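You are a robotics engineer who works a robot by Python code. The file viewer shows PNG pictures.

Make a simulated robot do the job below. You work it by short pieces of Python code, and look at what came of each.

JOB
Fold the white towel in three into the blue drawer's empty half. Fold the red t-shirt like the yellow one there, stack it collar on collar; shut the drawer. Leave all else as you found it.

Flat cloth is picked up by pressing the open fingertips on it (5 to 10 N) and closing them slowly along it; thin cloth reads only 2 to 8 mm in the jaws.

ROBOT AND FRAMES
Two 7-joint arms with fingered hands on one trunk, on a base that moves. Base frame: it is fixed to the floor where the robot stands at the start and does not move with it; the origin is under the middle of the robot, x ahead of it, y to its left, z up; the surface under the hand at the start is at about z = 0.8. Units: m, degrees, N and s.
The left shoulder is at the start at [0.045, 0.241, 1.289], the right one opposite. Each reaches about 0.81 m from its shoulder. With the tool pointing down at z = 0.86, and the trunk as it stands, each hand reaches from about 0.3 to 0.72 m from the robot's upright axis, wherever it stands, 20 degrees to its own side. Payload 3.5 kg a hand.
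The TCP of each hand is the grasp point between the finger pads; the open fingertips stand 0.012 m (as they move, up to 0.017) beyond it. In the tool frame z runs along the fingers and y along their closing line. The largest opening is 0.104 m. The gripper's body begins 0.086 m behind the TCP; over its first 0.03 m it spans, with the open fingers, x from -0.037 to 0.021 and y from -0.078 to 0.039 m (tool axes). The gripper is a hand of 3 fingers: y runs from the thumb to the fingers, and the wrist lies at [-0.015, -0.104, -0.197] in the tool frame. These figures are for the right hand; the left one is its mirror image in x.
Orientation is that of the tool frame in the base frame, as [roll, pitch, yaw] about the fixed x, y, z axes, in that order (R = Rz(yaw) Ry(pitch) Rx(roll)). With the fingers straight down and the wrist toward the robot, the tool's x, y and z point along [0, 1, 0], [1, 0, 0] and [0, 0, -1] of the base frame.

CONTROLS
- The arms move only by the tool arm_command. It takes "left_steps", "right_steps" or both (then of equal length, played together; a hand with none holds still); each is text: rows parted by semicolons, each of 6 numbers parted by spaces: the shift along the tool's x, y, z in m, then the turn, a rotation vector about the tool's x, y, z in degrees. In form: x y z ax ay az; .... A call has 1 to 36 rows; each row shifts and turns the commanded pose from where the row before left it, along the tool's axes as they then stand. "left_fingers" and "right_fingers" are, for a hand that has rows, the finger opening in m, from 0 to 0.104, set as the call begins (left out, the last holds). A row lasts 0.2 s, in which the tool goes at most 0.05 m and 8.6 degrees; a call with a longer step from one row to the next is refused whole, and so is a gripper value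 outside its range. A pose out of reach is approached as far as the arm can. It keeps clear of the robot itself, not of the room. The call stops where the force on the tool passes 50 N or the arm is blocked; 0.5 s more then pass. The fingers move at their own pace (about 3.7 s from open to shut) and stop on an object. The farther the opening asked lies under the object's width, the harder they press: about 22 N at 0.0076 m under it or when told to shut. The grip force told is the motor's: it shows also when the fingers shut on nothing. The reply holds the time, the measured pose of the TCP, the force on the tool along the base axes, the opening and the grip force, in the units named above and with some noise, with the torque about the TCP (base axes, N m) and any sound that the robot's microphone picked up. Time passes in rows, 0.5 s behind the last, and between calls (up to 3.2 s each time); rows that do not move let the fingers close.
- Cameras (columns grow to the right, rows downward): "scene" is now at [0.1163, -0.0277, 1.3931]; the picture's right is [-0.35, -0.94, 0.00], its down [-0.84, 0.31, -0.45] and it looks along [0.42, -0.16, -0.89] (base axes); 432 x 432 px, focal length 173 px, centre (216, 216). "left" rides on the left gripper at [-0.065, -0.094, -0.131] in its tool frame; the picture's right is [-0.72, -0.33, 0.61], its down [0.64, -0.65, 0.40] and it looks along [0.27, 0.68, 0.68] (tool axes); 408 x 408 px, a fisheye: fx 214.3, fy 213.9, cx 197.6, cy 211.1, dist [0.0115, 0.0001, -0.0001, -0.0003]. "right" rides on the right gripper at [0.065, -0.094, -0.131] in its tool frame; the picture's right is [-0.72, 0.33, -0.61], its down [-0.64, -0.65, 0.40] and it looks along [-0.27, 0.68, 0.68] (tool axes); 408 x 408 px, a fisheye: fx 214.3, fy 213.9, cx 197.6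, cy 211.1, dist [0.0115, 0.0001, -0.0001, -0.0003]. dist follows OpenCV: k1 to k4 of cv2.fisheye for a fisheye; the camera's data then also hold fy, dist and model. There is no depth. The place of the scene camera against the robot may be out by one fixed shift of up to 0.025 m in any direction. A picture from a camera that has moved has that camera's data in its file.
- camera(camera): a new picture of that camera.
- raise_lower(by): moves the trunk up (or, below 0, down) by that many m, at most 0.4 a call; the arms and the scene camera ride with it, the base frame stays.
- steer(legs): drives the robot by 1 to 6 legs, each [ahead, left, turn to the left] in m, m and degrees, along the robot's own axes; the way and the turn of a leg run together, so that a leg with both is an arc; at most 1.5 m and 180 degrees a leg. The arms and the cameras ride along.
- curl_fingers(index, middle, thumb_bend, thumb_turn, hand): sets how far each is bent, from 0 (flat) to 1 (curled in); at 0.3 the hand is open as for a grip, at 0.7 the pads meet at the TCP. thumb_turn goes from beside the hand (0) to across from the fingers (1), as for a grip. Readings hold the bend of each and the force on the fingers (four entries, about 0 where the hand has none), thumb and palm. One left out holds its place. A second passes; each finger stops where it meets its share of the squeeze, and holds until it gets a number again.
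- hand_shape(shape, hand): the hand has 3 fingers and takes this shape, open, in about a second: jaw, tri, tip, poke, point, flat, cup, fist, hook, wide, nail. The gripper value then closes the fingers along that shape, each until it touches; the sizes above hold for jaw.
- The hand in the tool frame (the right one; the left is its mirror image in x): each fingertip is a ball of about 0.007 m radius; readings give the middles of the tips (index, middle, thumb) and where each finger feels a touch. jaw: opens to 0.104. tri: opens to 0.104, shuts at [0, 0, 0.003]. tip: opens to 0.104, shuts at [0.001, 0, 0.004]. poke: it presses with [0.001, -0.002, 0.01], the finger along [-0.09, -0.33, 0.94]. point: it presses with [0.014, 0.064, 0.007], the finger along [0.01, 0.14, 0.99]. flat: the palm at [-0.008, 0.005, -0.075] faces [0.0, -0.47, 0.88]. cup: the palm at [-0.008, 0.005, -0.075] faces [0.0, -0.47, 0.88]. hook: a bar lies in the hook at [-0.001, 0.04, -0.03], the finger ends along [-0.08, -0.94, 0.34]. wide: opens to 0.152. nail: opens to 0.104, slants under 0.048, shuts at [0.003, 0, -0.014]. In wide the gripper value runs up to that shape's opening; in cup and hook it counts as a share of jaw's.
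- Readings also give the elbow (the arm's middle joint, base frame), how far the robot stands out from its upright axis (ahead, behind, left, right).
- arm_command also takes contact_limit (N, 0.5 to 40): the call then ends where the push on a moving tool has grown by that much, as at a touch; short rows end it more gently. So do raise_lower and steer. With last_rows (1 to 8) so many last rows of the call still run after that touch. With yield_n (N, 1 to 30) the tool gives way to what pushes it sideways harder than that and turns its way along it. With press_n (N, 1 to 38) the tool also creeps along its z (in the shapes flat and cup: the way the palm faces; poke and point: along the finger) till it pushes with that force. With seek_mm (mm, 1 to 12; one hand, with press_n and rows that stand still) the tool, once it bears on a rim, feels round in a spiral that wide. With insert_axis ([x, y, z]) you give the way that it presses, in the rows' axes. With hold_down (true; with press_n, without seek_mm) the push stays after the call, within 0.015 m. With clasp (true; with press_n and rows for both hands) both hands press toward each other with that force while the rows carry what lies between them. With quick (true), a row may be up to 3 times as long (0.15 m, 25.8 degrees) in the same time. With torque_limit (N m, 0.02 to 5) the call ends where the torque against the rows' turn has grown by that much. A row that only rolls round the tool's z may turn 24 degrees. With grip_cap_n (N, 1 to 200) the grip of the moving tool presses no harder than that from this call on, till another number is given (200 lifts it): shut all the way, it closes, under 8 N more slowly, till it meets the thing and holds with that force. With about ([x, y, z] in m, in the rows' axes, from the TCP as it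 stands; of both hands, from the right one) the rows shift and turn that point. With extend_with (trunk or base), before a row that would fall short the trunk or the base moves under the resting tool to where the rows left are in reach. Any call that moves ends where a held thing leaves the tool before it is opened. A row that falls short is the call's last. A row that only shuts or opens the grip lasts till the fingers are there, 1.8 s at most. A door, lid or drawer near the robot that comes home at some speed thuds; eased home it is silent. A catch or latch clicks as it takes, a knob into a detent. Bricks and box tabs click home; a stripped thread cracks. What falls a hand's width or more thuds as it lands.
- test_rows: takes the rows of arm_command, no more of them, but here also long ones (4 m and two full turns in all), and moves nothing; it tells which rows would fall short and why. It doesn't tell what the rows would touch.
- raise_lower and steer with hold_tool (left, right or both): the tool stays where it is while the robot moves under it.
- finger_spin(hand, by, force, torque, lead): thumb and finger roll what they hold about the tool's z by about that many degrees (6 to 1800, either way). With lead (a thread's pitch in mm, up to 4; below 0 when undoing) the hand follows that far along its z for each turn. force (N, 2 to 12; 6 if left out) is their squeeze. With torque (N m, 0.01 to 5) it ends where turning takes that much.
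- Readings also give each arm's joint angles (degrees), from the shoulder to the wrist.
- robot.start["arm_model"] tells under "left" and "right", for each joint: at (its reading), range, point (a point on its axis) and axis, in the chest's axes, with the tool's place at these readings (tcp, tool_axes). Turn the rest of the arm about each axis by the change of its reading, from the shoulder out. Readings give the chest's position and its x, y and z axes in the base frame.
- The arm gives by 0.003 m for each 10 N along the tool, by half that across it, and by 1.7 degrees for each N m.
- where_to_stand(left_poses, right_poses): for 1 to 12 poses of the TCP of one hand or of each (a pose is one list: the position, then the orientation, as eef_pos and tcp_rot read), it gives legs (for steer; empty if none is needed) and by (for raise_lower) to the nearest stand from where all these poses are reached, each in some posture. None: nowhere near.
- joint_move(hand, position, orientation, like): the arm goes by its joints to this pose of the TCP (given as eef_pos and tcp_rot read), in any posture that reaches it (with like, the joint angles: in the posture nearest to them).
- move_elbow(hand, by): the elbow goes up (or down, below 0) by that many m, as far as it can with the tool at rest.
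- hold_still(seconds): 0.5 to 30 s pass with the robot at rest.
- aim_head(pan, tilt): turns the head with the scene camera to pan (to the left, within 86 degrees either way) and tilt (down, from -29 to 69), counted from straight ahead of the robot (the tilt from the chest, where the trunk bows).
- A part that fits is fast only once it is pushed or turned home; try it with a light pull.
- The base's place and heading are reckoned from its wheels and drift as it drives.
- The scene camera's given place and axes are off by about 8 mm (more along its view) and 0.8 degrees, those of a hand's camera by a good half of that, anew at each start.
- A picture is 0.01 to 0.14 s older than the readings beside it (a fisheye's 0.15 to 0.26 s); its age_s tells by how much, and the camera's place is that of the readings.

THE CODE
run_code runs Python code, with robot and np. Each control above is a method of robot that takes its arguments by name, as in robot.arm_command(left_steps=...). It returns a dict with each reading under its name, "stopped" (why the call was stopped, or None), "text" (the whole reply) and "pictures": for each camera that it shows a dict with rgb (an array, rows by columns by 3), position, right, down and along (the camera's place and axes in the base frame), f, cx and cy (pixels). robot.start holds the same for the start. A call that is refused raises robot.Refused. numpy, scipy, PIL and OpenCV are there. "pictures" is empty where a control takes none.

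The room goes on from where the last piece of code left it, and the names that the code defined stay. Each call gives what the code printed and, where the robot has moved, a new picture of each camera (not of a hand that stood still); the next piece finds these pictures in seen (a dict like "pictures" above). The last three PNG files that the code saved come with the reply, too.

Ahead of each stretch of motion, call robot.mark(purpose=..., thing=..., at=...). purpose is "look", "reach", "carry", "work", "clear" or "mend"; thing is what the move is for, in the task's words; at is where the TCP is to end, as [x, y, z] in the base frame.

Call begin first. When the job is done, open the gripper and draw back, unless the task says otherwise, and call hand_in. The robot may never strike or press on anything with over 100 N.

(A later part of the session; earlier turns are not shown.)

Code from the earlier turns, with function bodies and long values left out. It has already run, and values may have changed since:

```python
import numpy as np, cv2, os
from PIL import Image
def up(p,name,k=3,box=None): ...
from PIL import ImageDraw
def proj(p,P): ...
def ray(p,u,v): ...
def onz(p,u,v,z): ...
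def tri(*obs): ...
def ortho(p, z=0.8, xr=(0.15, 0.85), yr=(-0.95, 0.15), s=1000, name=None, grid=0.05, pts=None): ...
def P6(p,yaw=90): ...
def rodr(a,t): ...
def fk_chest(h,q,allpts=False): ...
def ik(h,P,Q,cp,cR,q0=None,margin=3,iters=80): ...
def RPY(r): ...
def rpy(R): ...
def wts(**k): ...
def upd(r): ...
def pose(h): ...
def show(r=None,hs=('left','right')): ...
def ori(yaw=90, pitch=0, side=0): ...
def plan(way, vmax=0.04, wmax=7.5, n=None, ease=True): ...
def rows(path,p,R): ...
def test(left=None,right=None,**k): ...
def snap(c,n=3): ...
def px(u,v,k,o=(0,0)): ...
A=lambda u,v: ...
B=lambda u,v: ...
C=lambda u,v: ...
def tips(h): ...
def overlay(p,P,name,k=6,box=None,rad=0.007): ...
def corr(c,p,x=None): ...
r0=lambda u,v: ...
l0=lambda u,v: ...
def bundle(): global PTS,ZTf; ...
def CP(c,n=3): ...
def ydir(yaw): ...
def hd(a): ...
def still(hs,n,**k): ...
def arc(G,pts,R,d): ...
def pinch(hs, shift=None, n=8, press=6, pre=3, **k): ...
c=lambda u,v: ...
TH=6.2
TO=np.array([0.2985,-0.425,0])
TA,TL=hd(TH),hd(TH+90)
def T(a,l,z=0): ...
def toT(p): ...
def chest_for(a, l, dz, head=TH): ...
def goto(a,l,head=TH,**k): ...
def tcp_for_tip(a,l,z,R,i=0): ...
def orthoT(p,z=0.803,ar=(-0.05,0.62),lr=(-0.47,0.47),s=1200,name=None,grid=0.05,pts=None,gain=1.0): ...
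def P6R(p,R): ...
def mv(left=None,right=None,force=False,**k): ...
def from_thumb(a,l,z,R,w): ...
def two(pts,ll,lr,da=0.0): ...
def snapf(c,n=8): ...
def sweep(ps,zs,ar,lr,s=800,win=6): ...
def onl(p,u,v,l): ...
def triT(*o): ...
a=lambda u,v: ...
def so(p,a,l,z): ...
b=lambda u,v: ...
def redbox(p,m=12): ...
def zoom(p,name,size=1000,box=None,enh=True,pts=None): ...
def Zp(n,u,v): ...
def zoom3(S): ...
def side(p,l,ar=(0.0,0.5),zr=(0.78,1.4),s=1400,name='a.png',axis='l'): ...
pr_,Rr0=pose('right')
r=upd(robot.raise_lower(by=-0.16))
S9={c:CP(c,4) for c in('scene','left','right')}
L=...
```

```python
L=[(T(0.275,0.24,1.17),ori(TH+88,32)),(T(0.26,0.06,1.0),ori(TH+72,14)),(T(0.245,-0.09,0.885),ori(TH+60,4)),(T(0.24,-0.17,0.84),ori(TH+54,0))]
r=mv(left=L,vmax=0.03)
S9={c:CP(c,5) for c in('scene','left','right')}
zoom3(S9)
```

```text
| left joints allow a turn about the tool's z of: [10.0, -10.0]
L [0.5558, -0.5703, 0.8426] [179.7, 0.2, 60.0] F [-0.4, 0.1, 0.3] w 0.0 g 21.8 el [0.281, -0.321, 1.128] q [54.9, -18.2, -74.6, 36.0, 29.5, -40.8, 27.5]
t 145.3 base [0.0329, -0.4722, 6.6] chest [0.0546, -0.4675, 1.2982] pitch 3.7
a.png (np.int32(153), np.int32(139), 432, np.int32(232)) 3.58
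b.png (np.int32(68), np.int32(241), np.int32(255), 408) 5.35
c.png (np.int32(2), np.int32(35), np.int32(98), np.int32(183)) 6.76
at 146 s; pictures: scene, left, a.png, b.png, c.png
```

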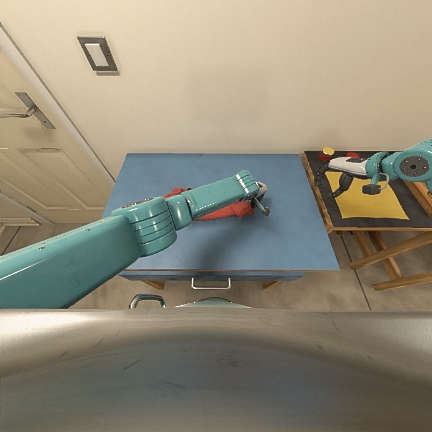

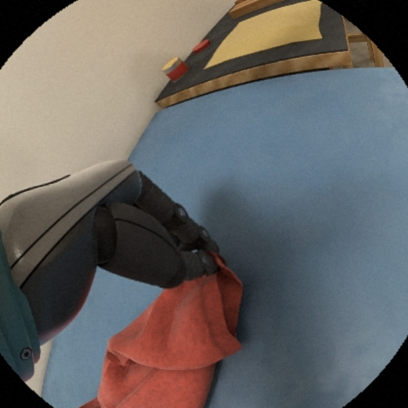

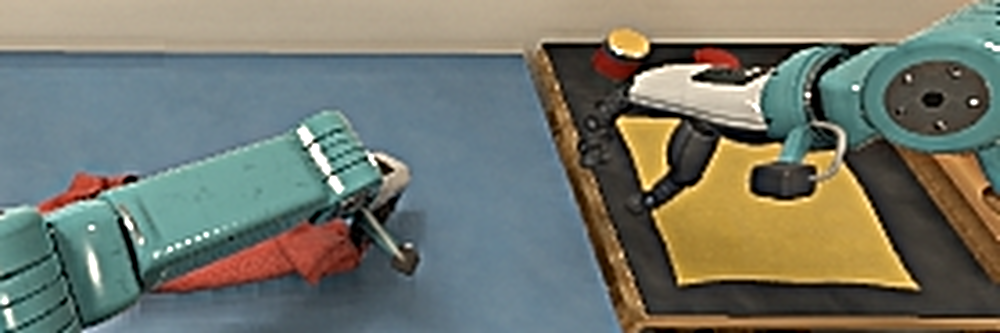

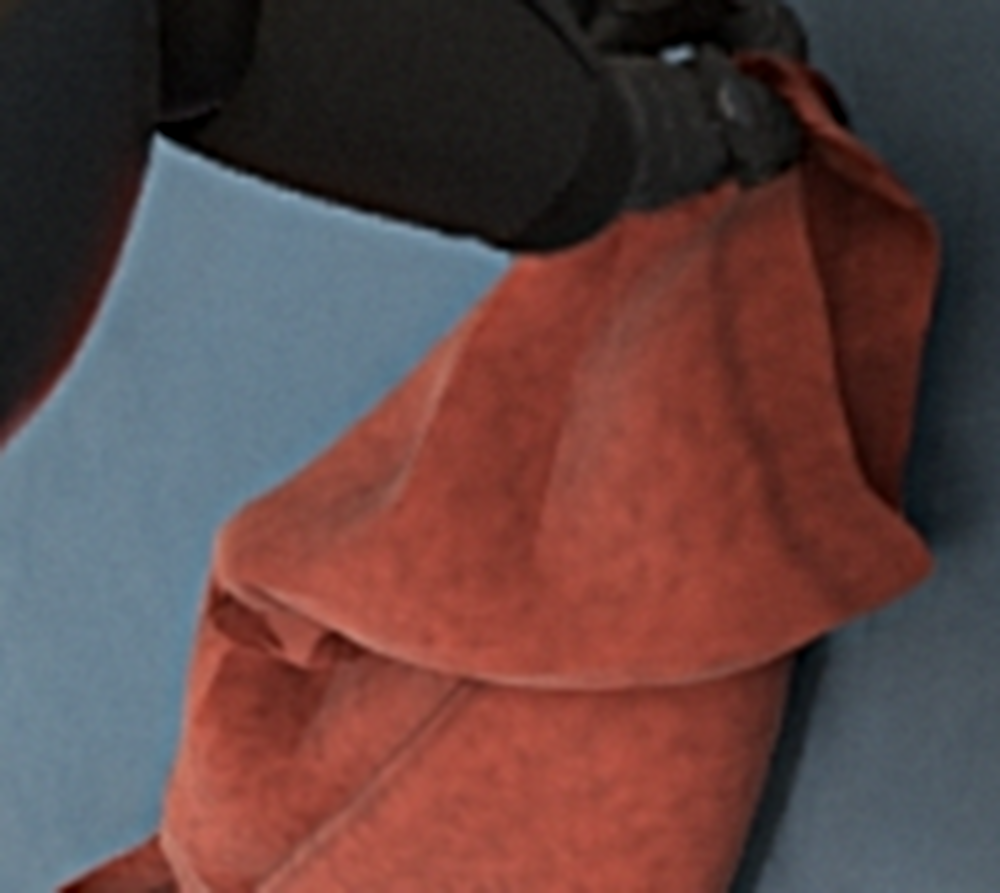

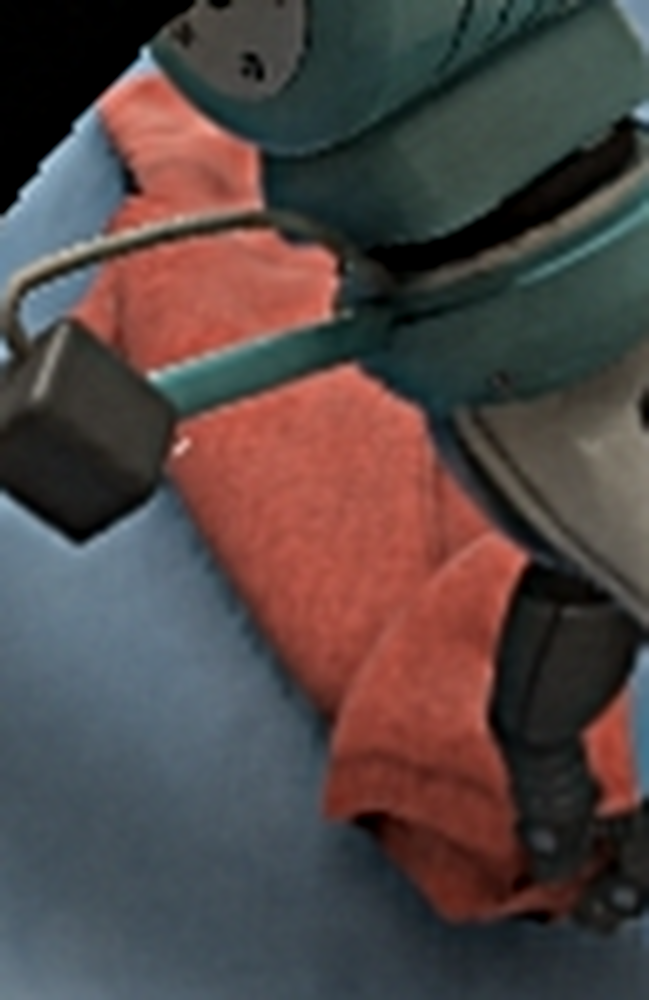

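```python
robot.mark(purpose='clear',thing='red t-shirt',at=[float(v) for v in T(0.22,0.30,1.02)])
p,R_=pose('left')
r=mv(left=[(p-[0,0,0.012],R_)],lf=0.04,n=4,ease=False,quiet=True)
r=mv(left=[(T(0.235,-0.15,0.89),ori(TH+55,0)),(T(0.225,0.05,0.99),ori(TH+62,0)),(T(0.22,0.30,1.02),ori(TH+70,0))])
S9={c:CP(c,6) for c in('scene','left','right')}
zoom(S9['left'],'b.png',1100); zoom(S9['right'],'c.png'); orthoT(S9['scene'],0.81,(0.0,0.55),(-0.3,0.45),1600,'a.png');
```

```text
| left joints allow a turn about the tool's z of: [170.0, -150.0]
L [0.4847, -0.1023, 1.0199] [-179.9, 0.2, 76.2] F [-0.5, -0.3, 0.3] w 0.0397 g 0.1 el [0.136, 0.058, 1.24] q [64.4, 69.2, -69.3, 108.6, 65.0, -51.7, 22.5]
t 150.2 base [0.0329, -0.4723, 6.6] chest [0.0549, -0.4677, 1.2973] pitch 3.8
b.png (np.int32(253), np.int32(71), np.int32(398), np.int32(295)) 4.91
c.png (0, np.int32(34), np.int32(105), np.int32(195)) 6.21
at 150 s; pictures: scene, left, b.png, c.png, a.png
```

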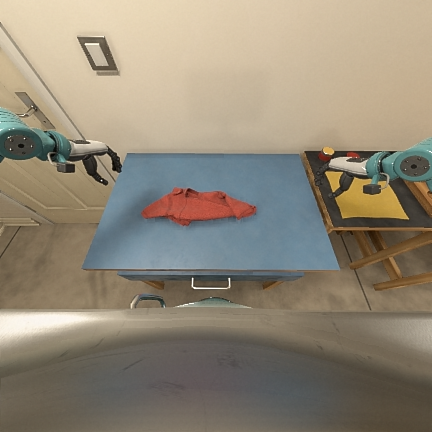

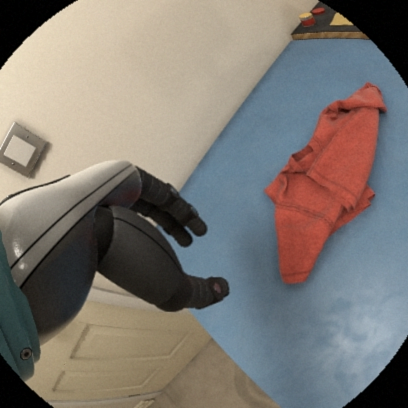

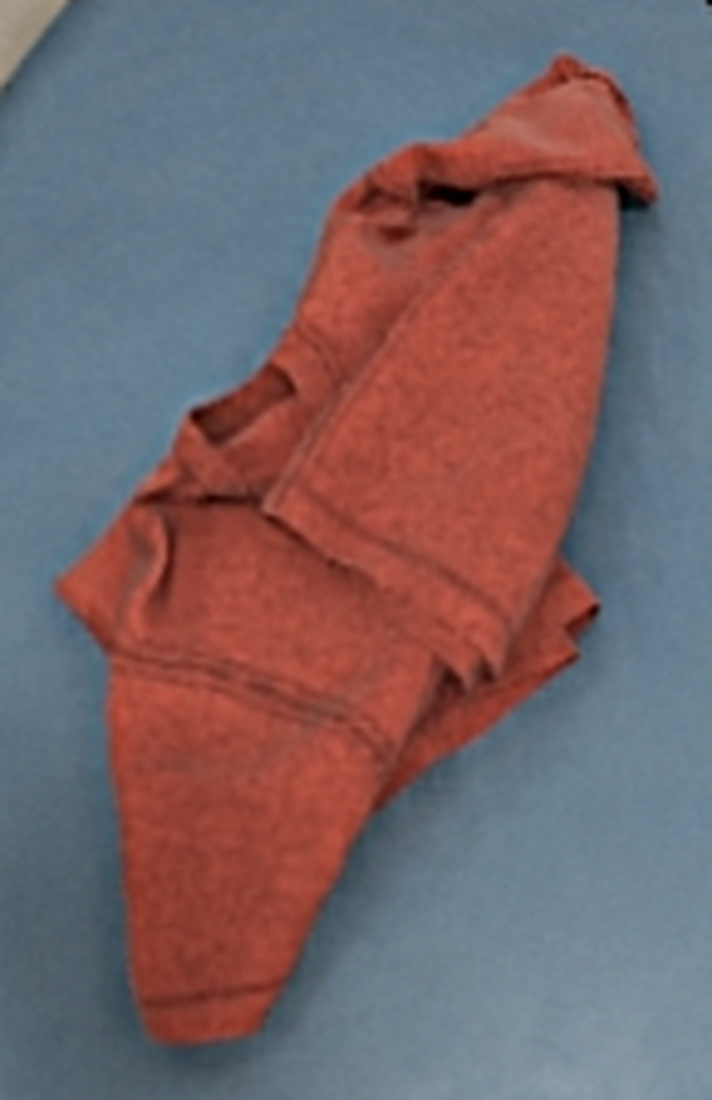

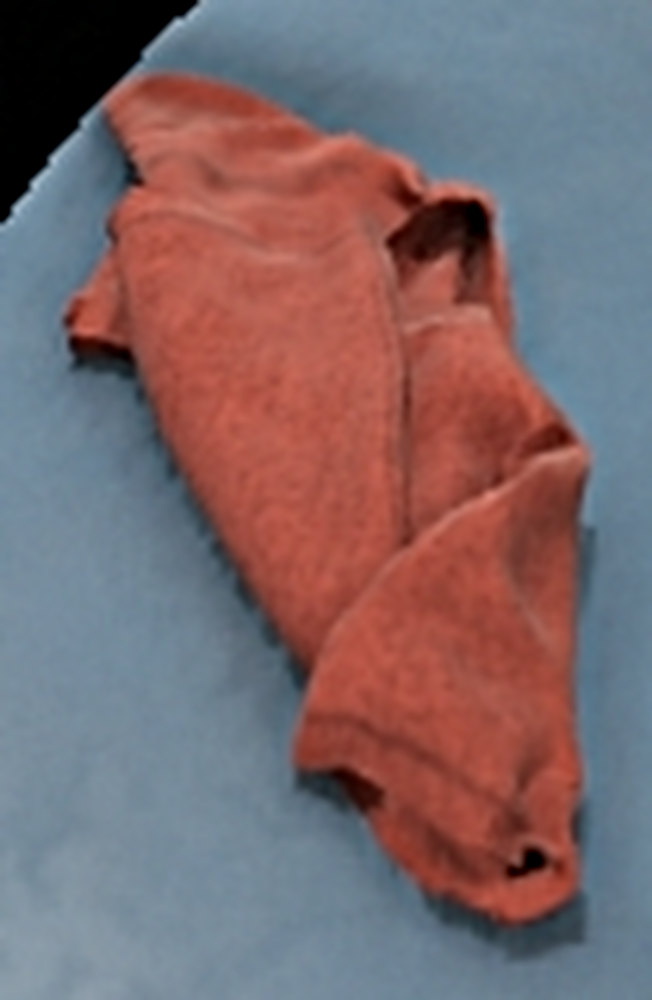

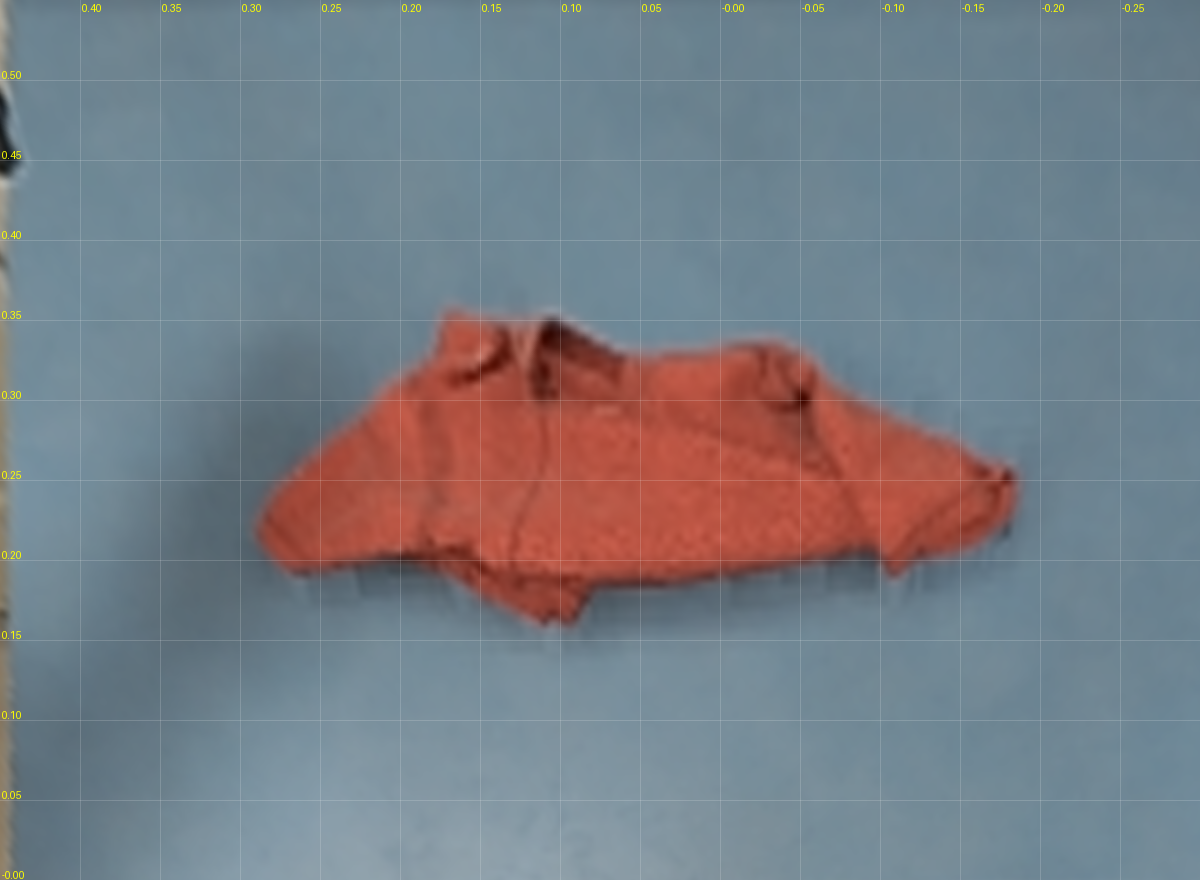

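```python
robot.mark(purpose='reach',thing='red t-shirt, shoulders',at=[float(v) for v in T(0.32,-0.05,0.815)])
Rl,Rr=ori(TH+80,0),ori(TH+108,0)
test(left=[(T(0.30,0.2,0.81),Rl)],right=[(T(0.325,-0.05,0.81),Rr)])
r=mv(left=[(T(0.29,0.215,0.91),Rl)],right=[(T(0.31,-0.075,0.91),Rr)],lf=0.036,rf=0.036)
S9={c:CP(c,8) for c in('scene','left','right')}
zoom(S9['left'],'a.png',1200); zoom(S9['right'],'b.png',1200); orthoT(S9['left'],0.815,(0.14,0.42),(-0.2,0.32),2400,'c.png',0.02);
```

```text
12 rows: every row is in reach
left fingertips at the last pose, as now bent (base frame): [[0.602, -0.201, 0.806], [0.604, -0.184, 0.806], [0.548, -0.192, 0.807]]
right fingertips at the last pose, as now bent (base frame): [[0.649, -0.423, 0.804], [0.656, -0.439, 0.804], [0.601, -0.452, 0.806]]
  | left joints allow a turn about the tool's z of: [80.0, -110.0]
  | right joints allow a turn about the tool's z of: [80.0, -70.0]
L [0.5636, -0.1805, 0.91] [-179.9, -0.3, 86.0] F [-0.5, 0.1, 0.5] w 0.037 g 0.1 el [0.225, -0.019, 1.166] q [58.7, 43.0, -73.7, 87.3, 40.6, -50.8, 42.7]
R [0.6142, -0.4662, 0.909] [-179.7, 0.2, 114.2] F [0.1, -0.3, 0.7] w 0.0367 g 0.2 el [0.328, -0.719, 1.095] q [48.0, 11.8, -50.2, 73.6, 23.3, -63.9, 27.1]
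t 152.7 base [0.0329, -0.4723, 6.6] chest [0.0548, -0.4678, 1.2977] pitch 3.8
a.png (np.int32(231), np.int32(75), 408, np.int32(385)) 3.87
b.png (0, np.int32(80), np.int32(185), np.int32(395)) 3.81
at 153 s; pictures: scene, right, left, a.png, b.png, c.png
```

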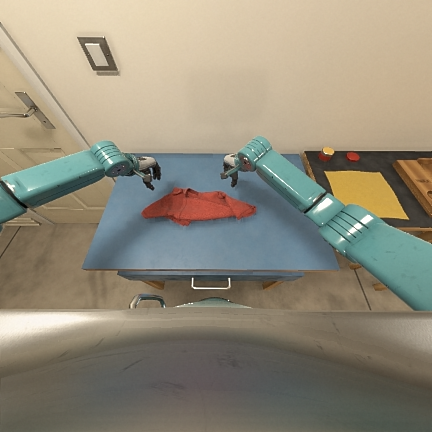

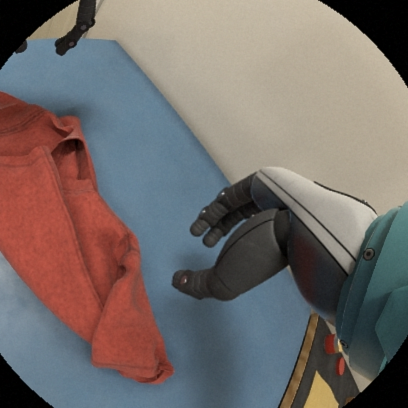

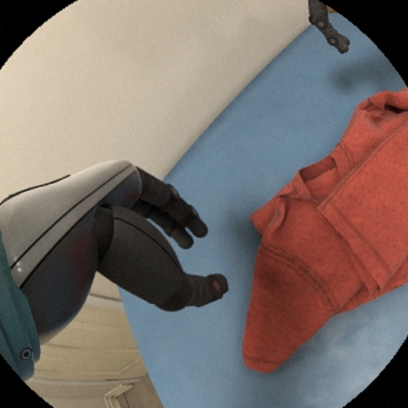

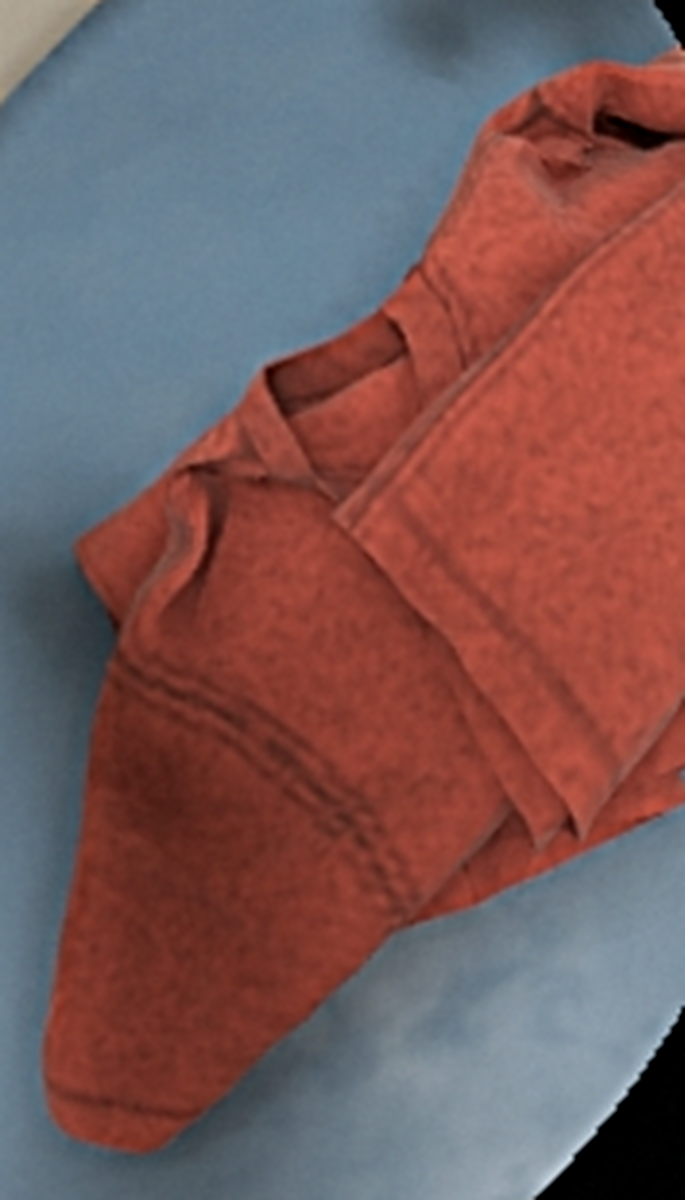

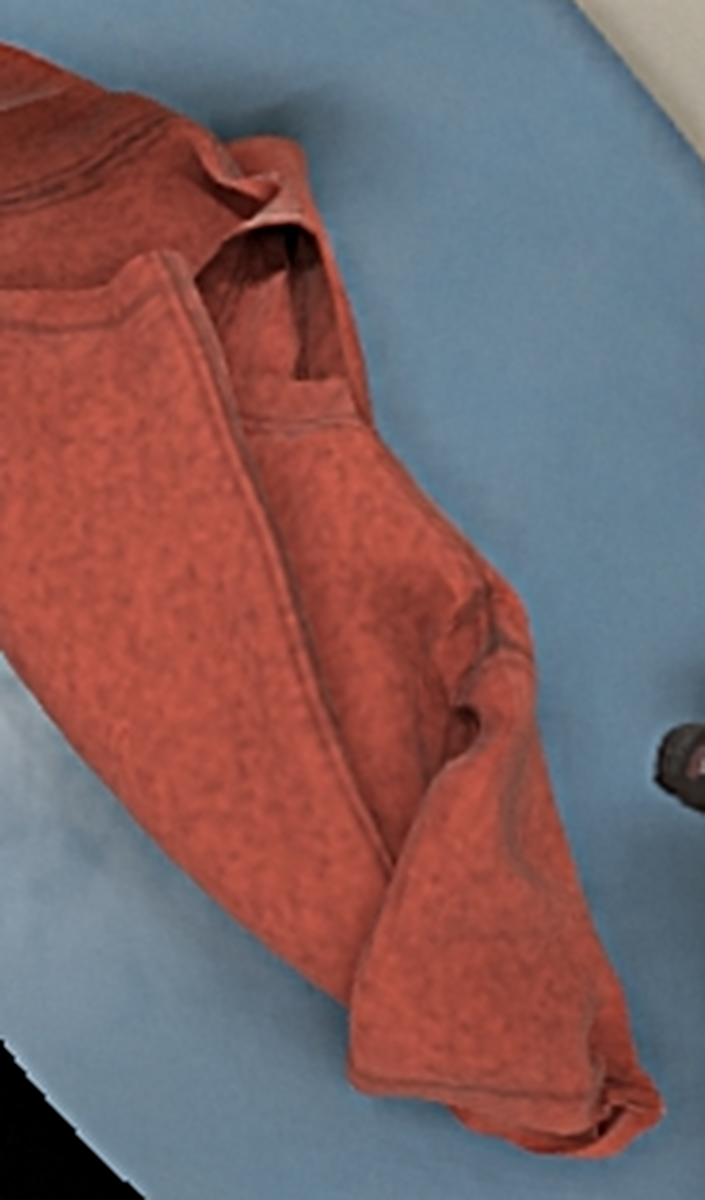

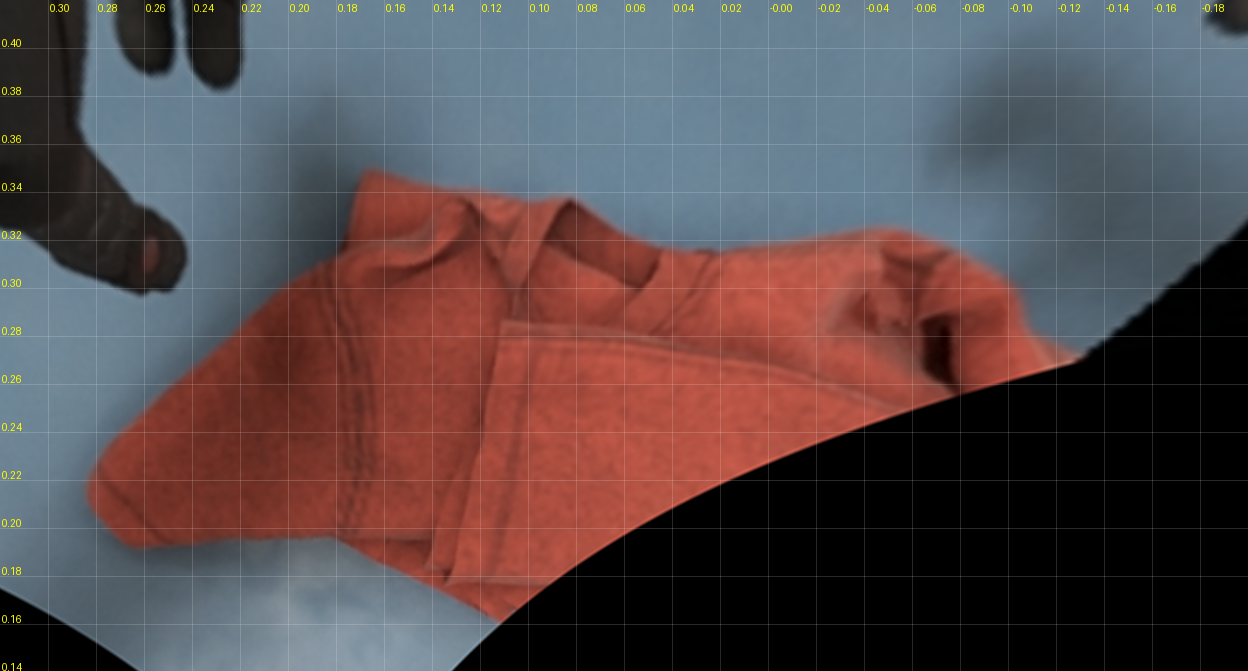

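```python
print('L shoulder',triT(Zp('a',113,655),Zp('b',180,115)))
print('R shoulder seam',triT(Zp('a',540,95),Zp('b',495,650)))
print('R neck',triT(Zp('a',420,265),Zp('b',370,425)),'collar in R',triT(Zp('a',388,308),Zp('b',352,378)))
print('hem corner',triT(Zp('a',337,517),Zp('b',160,252)))
print('pointy',triT(Zp('a',78,545),Zp('b',298,142)))
orthoT(S9['right'],0.82,(0.18,0.38),(-0.2,0.12),3600,'a.png',0.02);orthoT(S9['scene'],0.82,(0.14,0.42),(-0.2,0.32),2400,'b.png',0.02);
```

```text
L shoulder (array([0.31 , 0.184]), np.float64(0.819), [[-0.4, -0.3], [-0.3, 0.2]])
R shoulder seam (array([ 0.297, -0.042]), np.float64(0.844), [[-0.0, -0.1], [-0.0, 0.0]])
R neck (array([0.307, 0.033]), np.float64(0.832), [[-1.5, -1.2], [-1.6, 1.1]]) collar in R (array([0.31, 0.05]), np.float64(0.829), [[-2.3, -1.9], [-2.5, 1.7]])
hem corner (array([0.277, 0.115]), np.float64(0.832), [[0.6, 0.4], [0.6, -0.3]])
pointy (array([0.356, 0.166]), np.float64(0.807), [[-1.1, -0.9], [-1.0, 0.7]])
at 153 s; pictures: a.png, b.png
```

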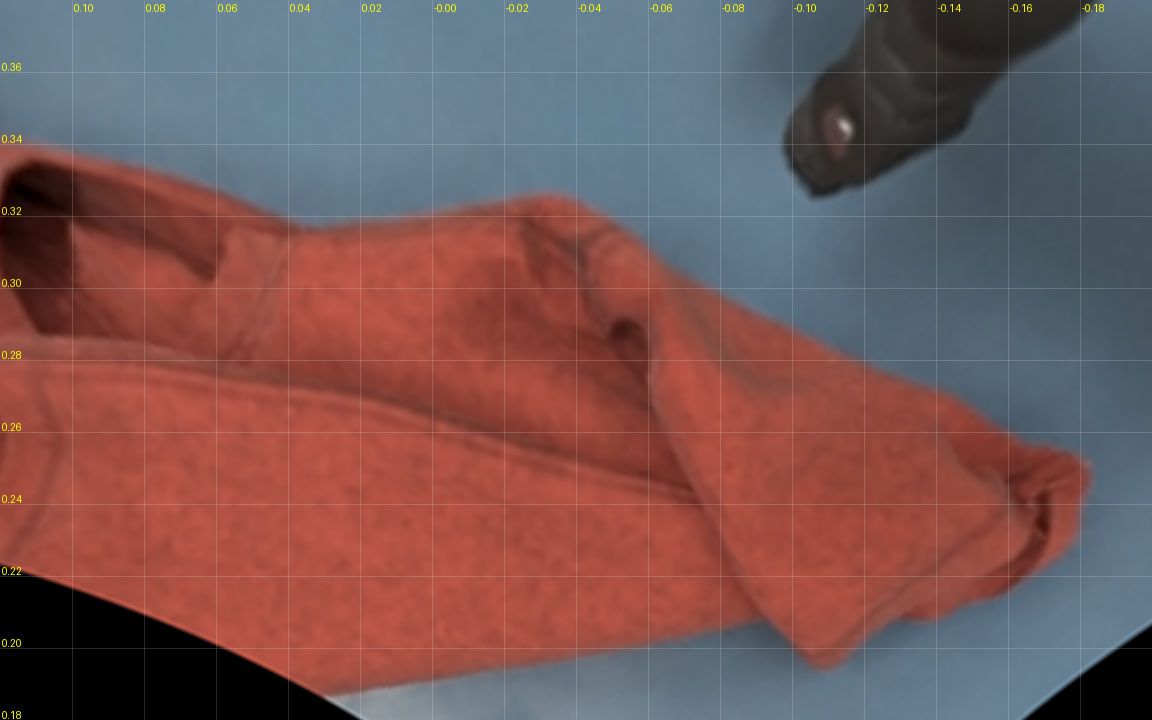

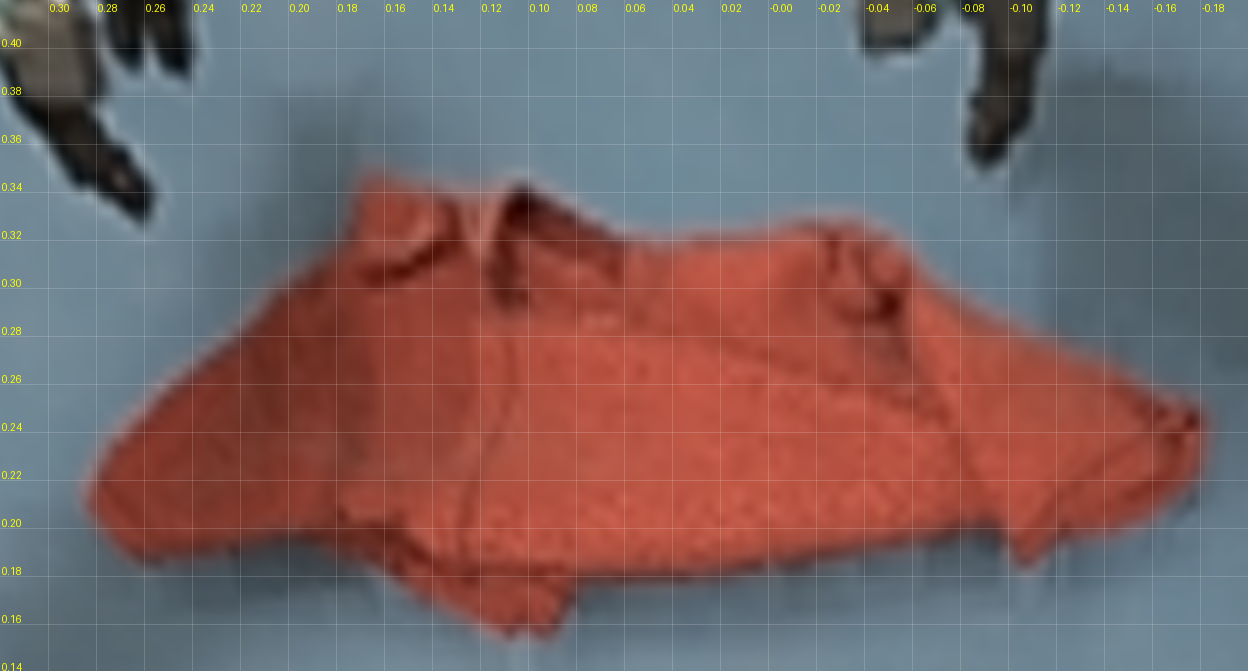

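```python
Rl,Rr=ori(TH+98,0),ori(TH+112,0)
r=mv(left=[(T(0.284,0.202,0.85),Rl),(T(0.284,0.202,0.817),Rl)],right=[(T(0.298,-0.042,0.875),Rr),(T(0.298,-0.04,0.829),Rr)],vmax=0.02,quiet=True)
r=still(('left',),4,press_n=6)
SA={c:CP(c,4) for c in('left','right')}
up(SA['left'],'a.png',5,(150,150,330,350)); up(SA['right'],'b.png',5,(80,150,260,350)); show(r)
```

```text
| left joints allow a turn about the tool's z of: [30.0, -70.0]
L [0.5603, -0.1938, 0.8137] [179.8, 0.4, 104.3] F [-0.5, 0.0, 5.9] w 0.0374 g 0.2 el [0.23, -0.071, 1.111] q [49.0, 31.3, -73.0, 73.8, 19.9, -51.9, 67.5]
R [0.5995, -0.4332, 0.8286] [179.7, 0.0, 118.3] F [-0.8, 0.2, 0.5] w 0.0367 g 0.1 el [0.312, -0.682, 1.08] q [44.8, 4.7, -53.3, 57.8, 20.3, -48.6, 23.9]
t 155.5 base [0.0329, -0.4723, 6.6] chest [0.0544, -0.468, 1.2979] pitch 3.7
at 156 s; pictures: scene, right, left, a.png, b.png
```

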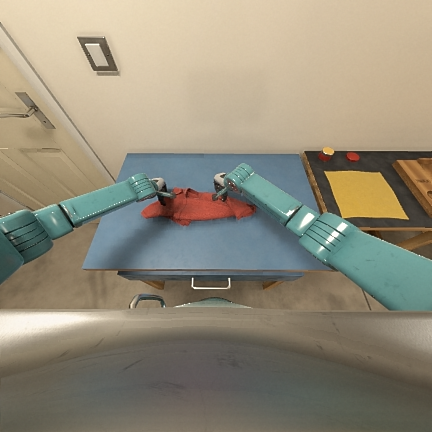

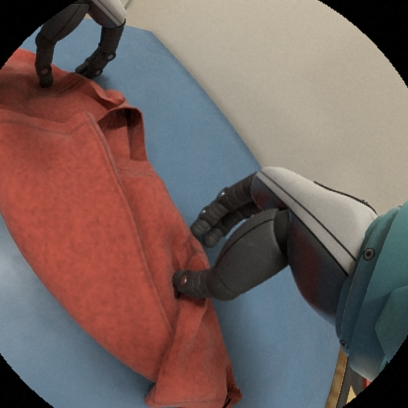

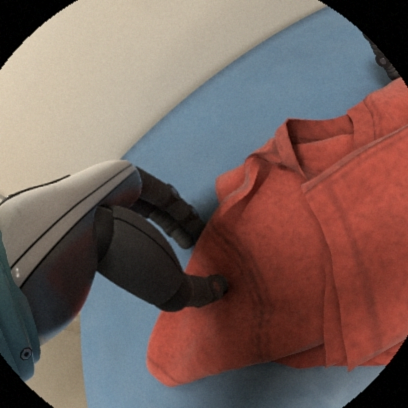

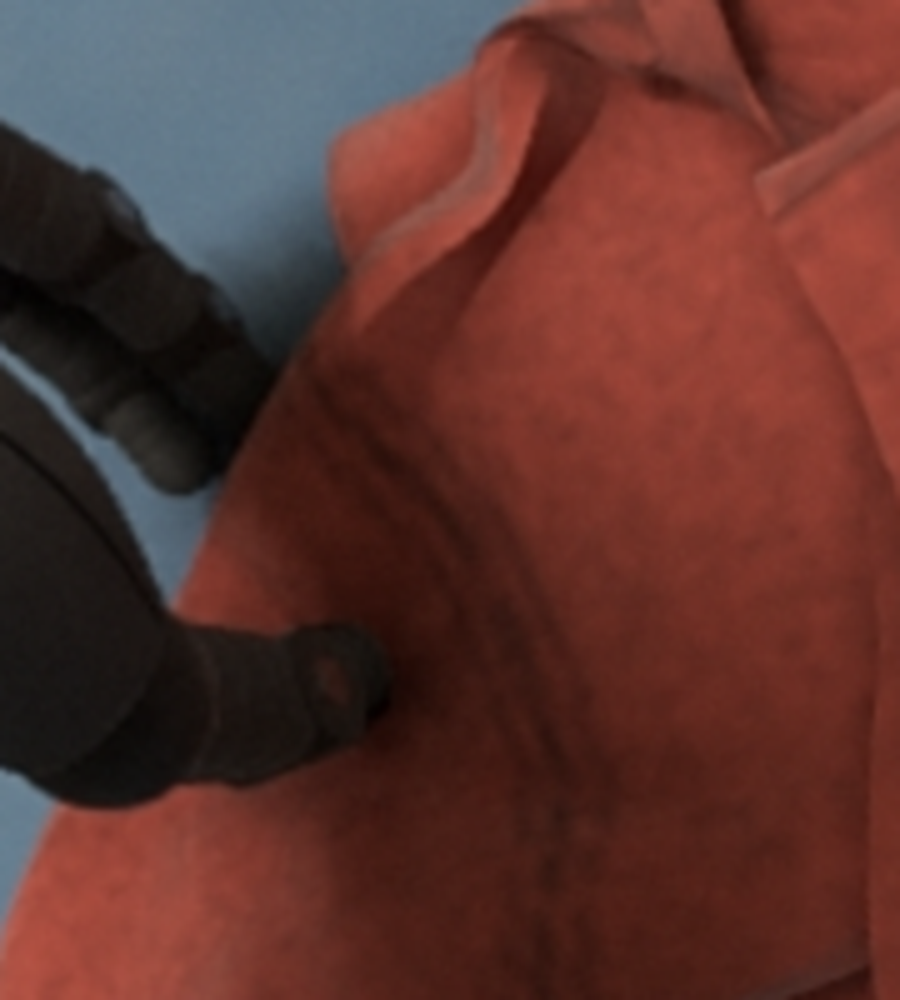

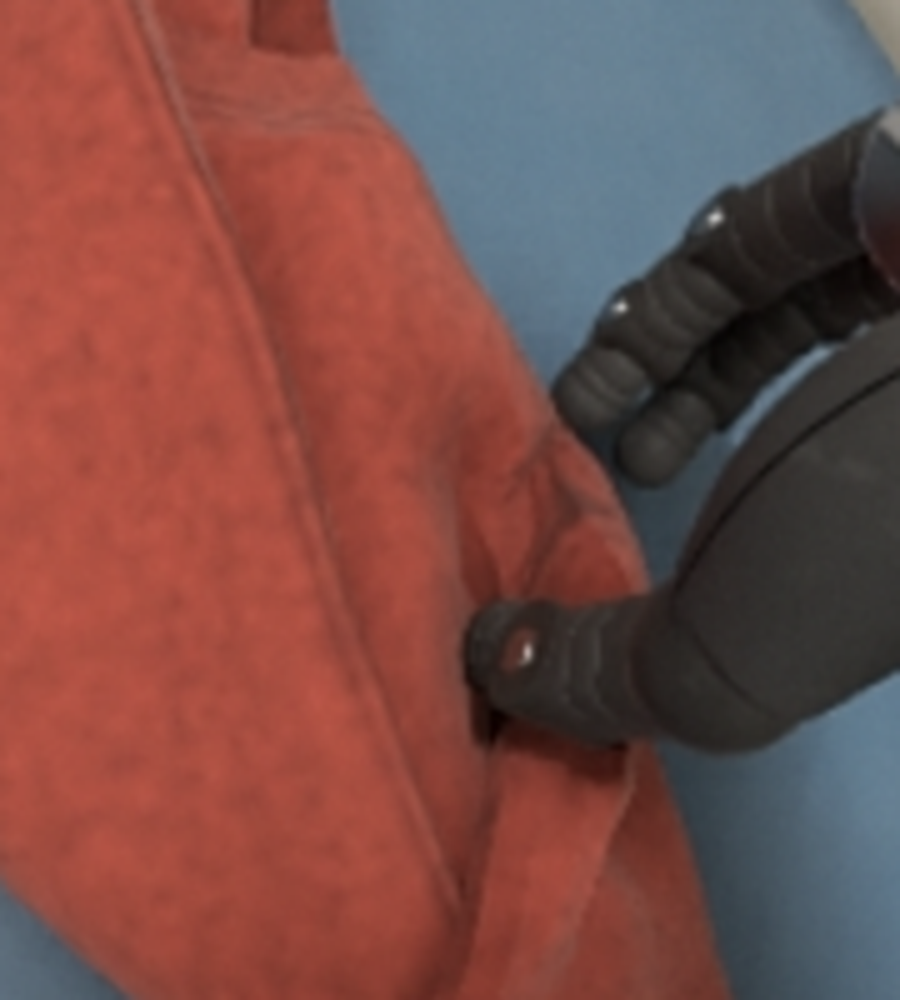

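```python
r=still(('left','right'),8,left_fingers=0,right_fingers=0); show(r)
robot.mark(purpose='work',thing='red t-shirt, lift by the shoulders',at=[float(v) for v in T(0.3,-0.11,1.24)])
L=[(T(0.287,0.2,0.86),ori(TH+97,2)),(T(0.295,0.17,1.02),ori(TH+92,12)),(T(0.30,0.135,1.22),ori(TH+88,30))]
Rw=[(T(0.298,-0.045,0.87),ori(TH+111,2)),(T(0.30,-0.078,1.02),ori(TH+103,12)),(T(0.30,-0.115,1.22),ori(TH+95,30))]
r=mv(left=L,right=Rw,vmax=0.03)
SA={c:CP(c,4) for c in('scene','left','right')}
zoom3(SA)
```

```text
| left joints allow a turn about the tool's z of: [30.0, -70.0]
  | right joints allow a turn about the tool's z of: [60.0, -40.0]
L [0.5602, -0.1941, 0.814] [179.8, 0.4, 104.3] F [-2.5, -0.7, 7.6] w 0.0 g 21.5 el [0.23, -0.071, 1.111] q [48.9, 31.3, -73.0, 73.8, 19.9, -51.9, 67.5]
R [0.5998, -0.432, 0.8284] [179.7, 0.0, 118.3] F [-0.7, 0.1, 0.1] w 0.0 g 22.2 el [0.313, -0.681, 1.08] q [44.9, 4.5, -53.3, 57.4, 20.3, -48.4, 23.9]
t 159.7 base [0.0329, -0.4723, 6.6] chest [0.0541, -0.468, 1.2979] pitch 3.7
  | left joints allow a turn about the tool's z of: [220.0, -40.0]
  | right joints allow a turn about the tool's z of: [70.0, -220.0]
L [0.583, -0.2591, 1.2164] [150.4, -0.3, 94.3] F [-1.0, -0.8, -1.3] w 0.0 g 21.8 el [0.27, -0.03, 1.234] q [76.3, 38.9, -60.7, 117.5, 24.2, -83.7, 62.4]
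R [0.6101, -0.5069, 1.2202] [150.2, 0.0, 101.2] F [0.5, -0.3, -1.1] w 0.0 g 21.8 el [0.364, -0.755, 1.151] q [59.9, 18.9, -39.4, 115.3, 10.5, -91.9, 41.5]
t 163.5 base [0.0329, -0.4723, 6.6] chest [0.0552, -0.4678, 1.2966] pitch 3.8
a.png (np.int32(128), np.int32(76), np.int32(278), np.int32(225)) 6.67
b.png (np.int32(203), np.int32(60), 408, 408) 2.87
c.png (0, np.int32(71), np.int32(213), np.int32(400)) 3.04
at 164 s; pictures: scene, right, left, a.png, b.png, c.png
```

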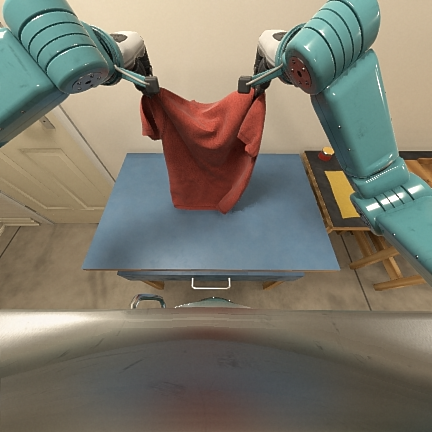

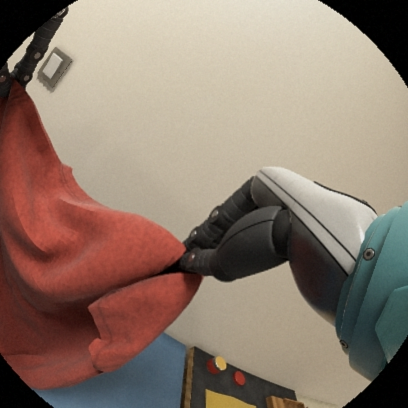

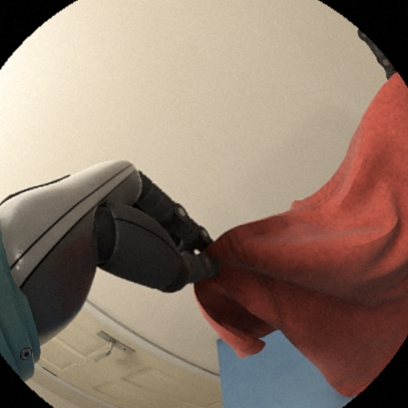

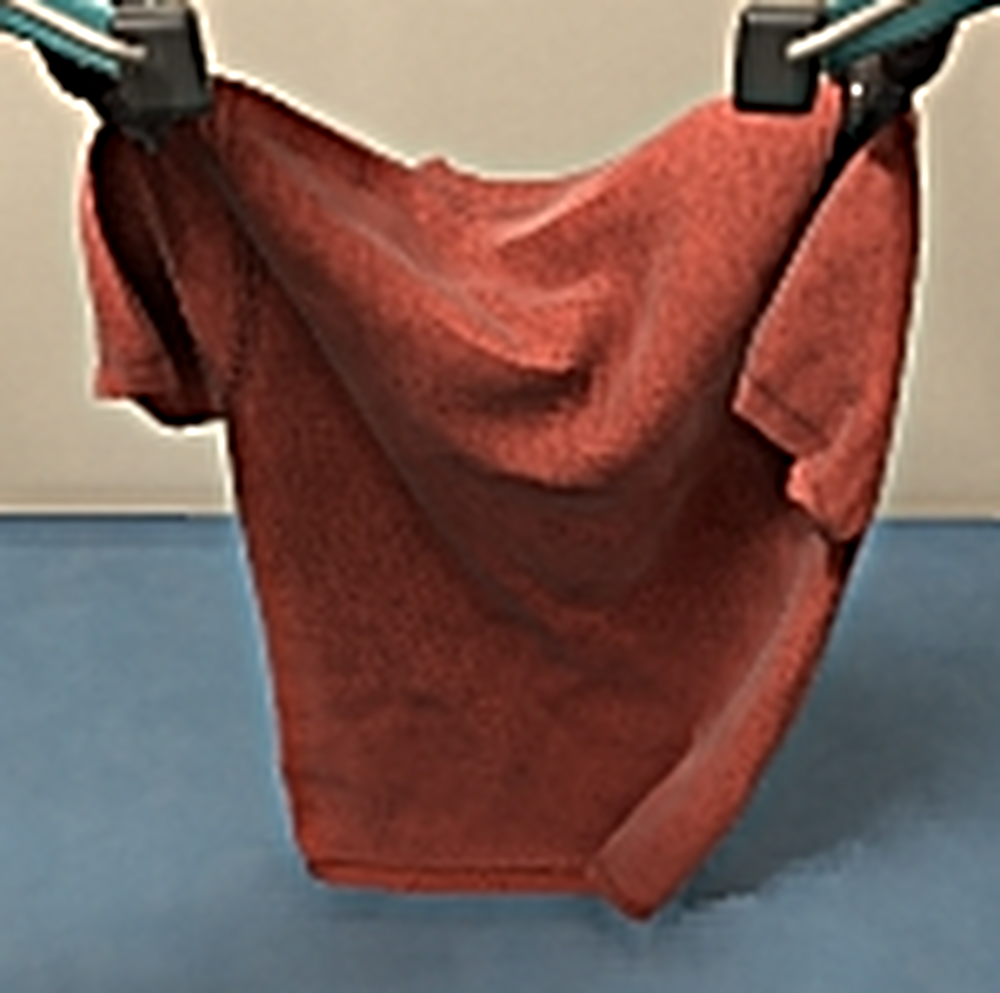

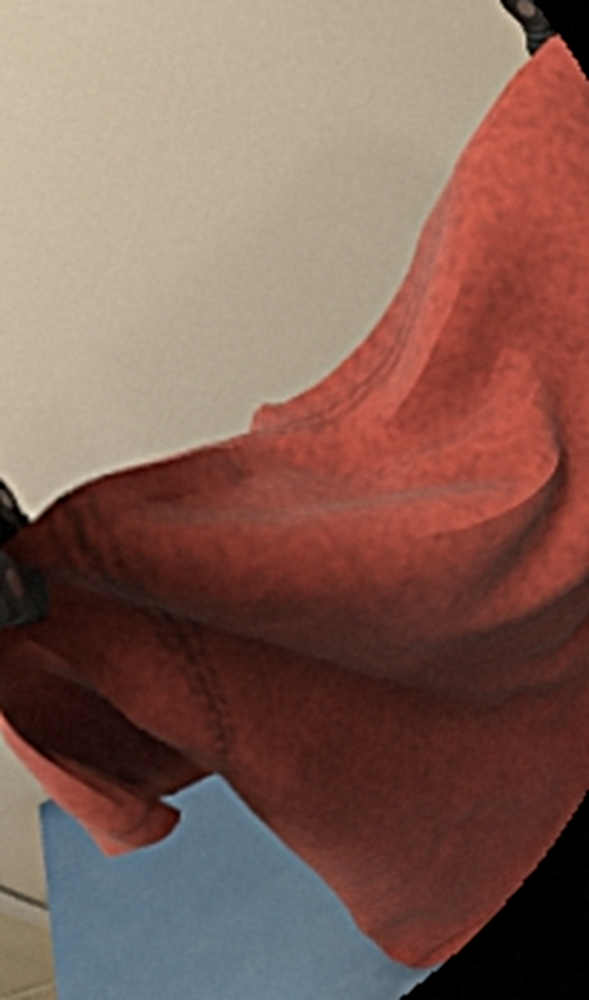

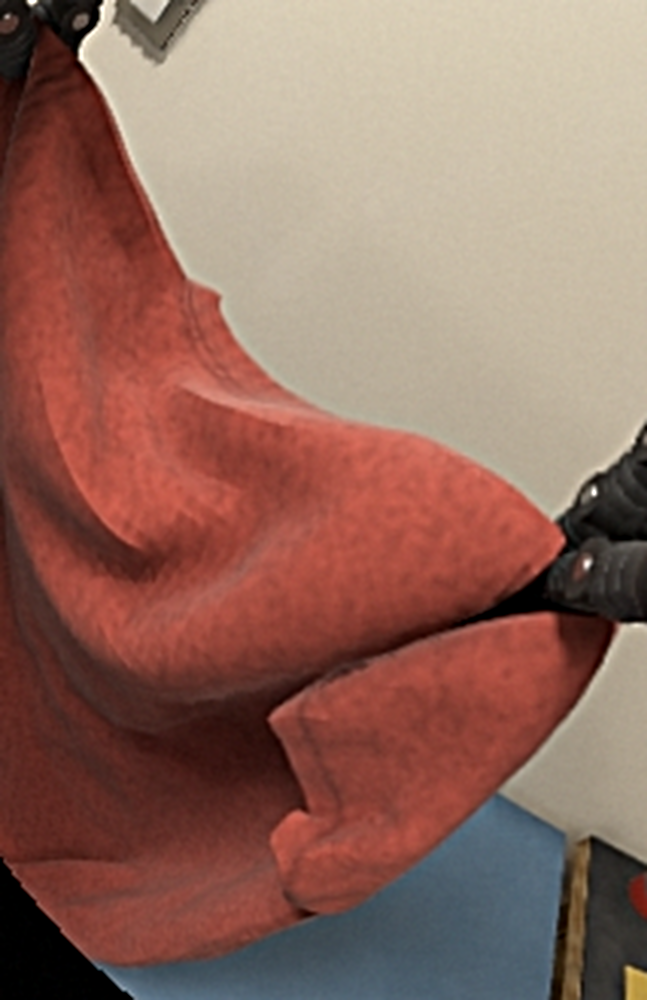

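```python
Rl,Rr=ori(TH+90,32),ori(TH+90,32)
r=mv(left=[(T(0.30,0.147,1.28),Rl)],right=[(T(0.30,-0.127,1.28),Rr)],vmax=0.03,quiet=True)
r=mv(left=[(T(0.30,0.172,1.28),Rl)],right=[(T(0.30,-0.152,1.28),Rr)],vmax=0.004,contact_limit=3)
print(toT(pose('left')[0]),toT(pose('right')[0]))
SA={c:CP(c,4) for c in('scene','left','right')}
side(SA['scene'],0.30,ar=(-0.3,0.3),zr=(0.78,1.35),s=1700,name='a.png',axis='a'); up(SA['left'],'b.png',2.4); up(SA['right'],'c.png',2.4)
```

```text
| left joints allow a turn about the tool's z of: [210.0, -40.0]
  | right joints allow a turn about the tool's z of: [30.0, -220.0]
L [0.5778, -0.222, 1.2794] [147.8, 0.0, 96.5] F [-0.3, -1.7, -0.8] w 0.0 g 21.8 el [0.26, -0.013, 1.262] q [81.4, 42.8, -55.6, 117.8, 30.2, -85.5, 58.8]
R [0.6129, -0.5432, 1.2809] [147.9, 0.0, 95.9] F [-0.6, 1.1, -0.4] w 0.0 g 21.8 el [0.378, -0.758, 1.183] q [66.1, 19.5, -35.0, 115.9, 11.4, -99.1, 40.0]
t 168.2 base [0.0329, -0.4723, 6.6] chest [0.0548, -0.4678, 1.2984] pitch 3.8
[0.3   0.172] [ 0.3   -0.151]
at 168 s; pictures: scene, right, left, a.png, b.png, c.png
```

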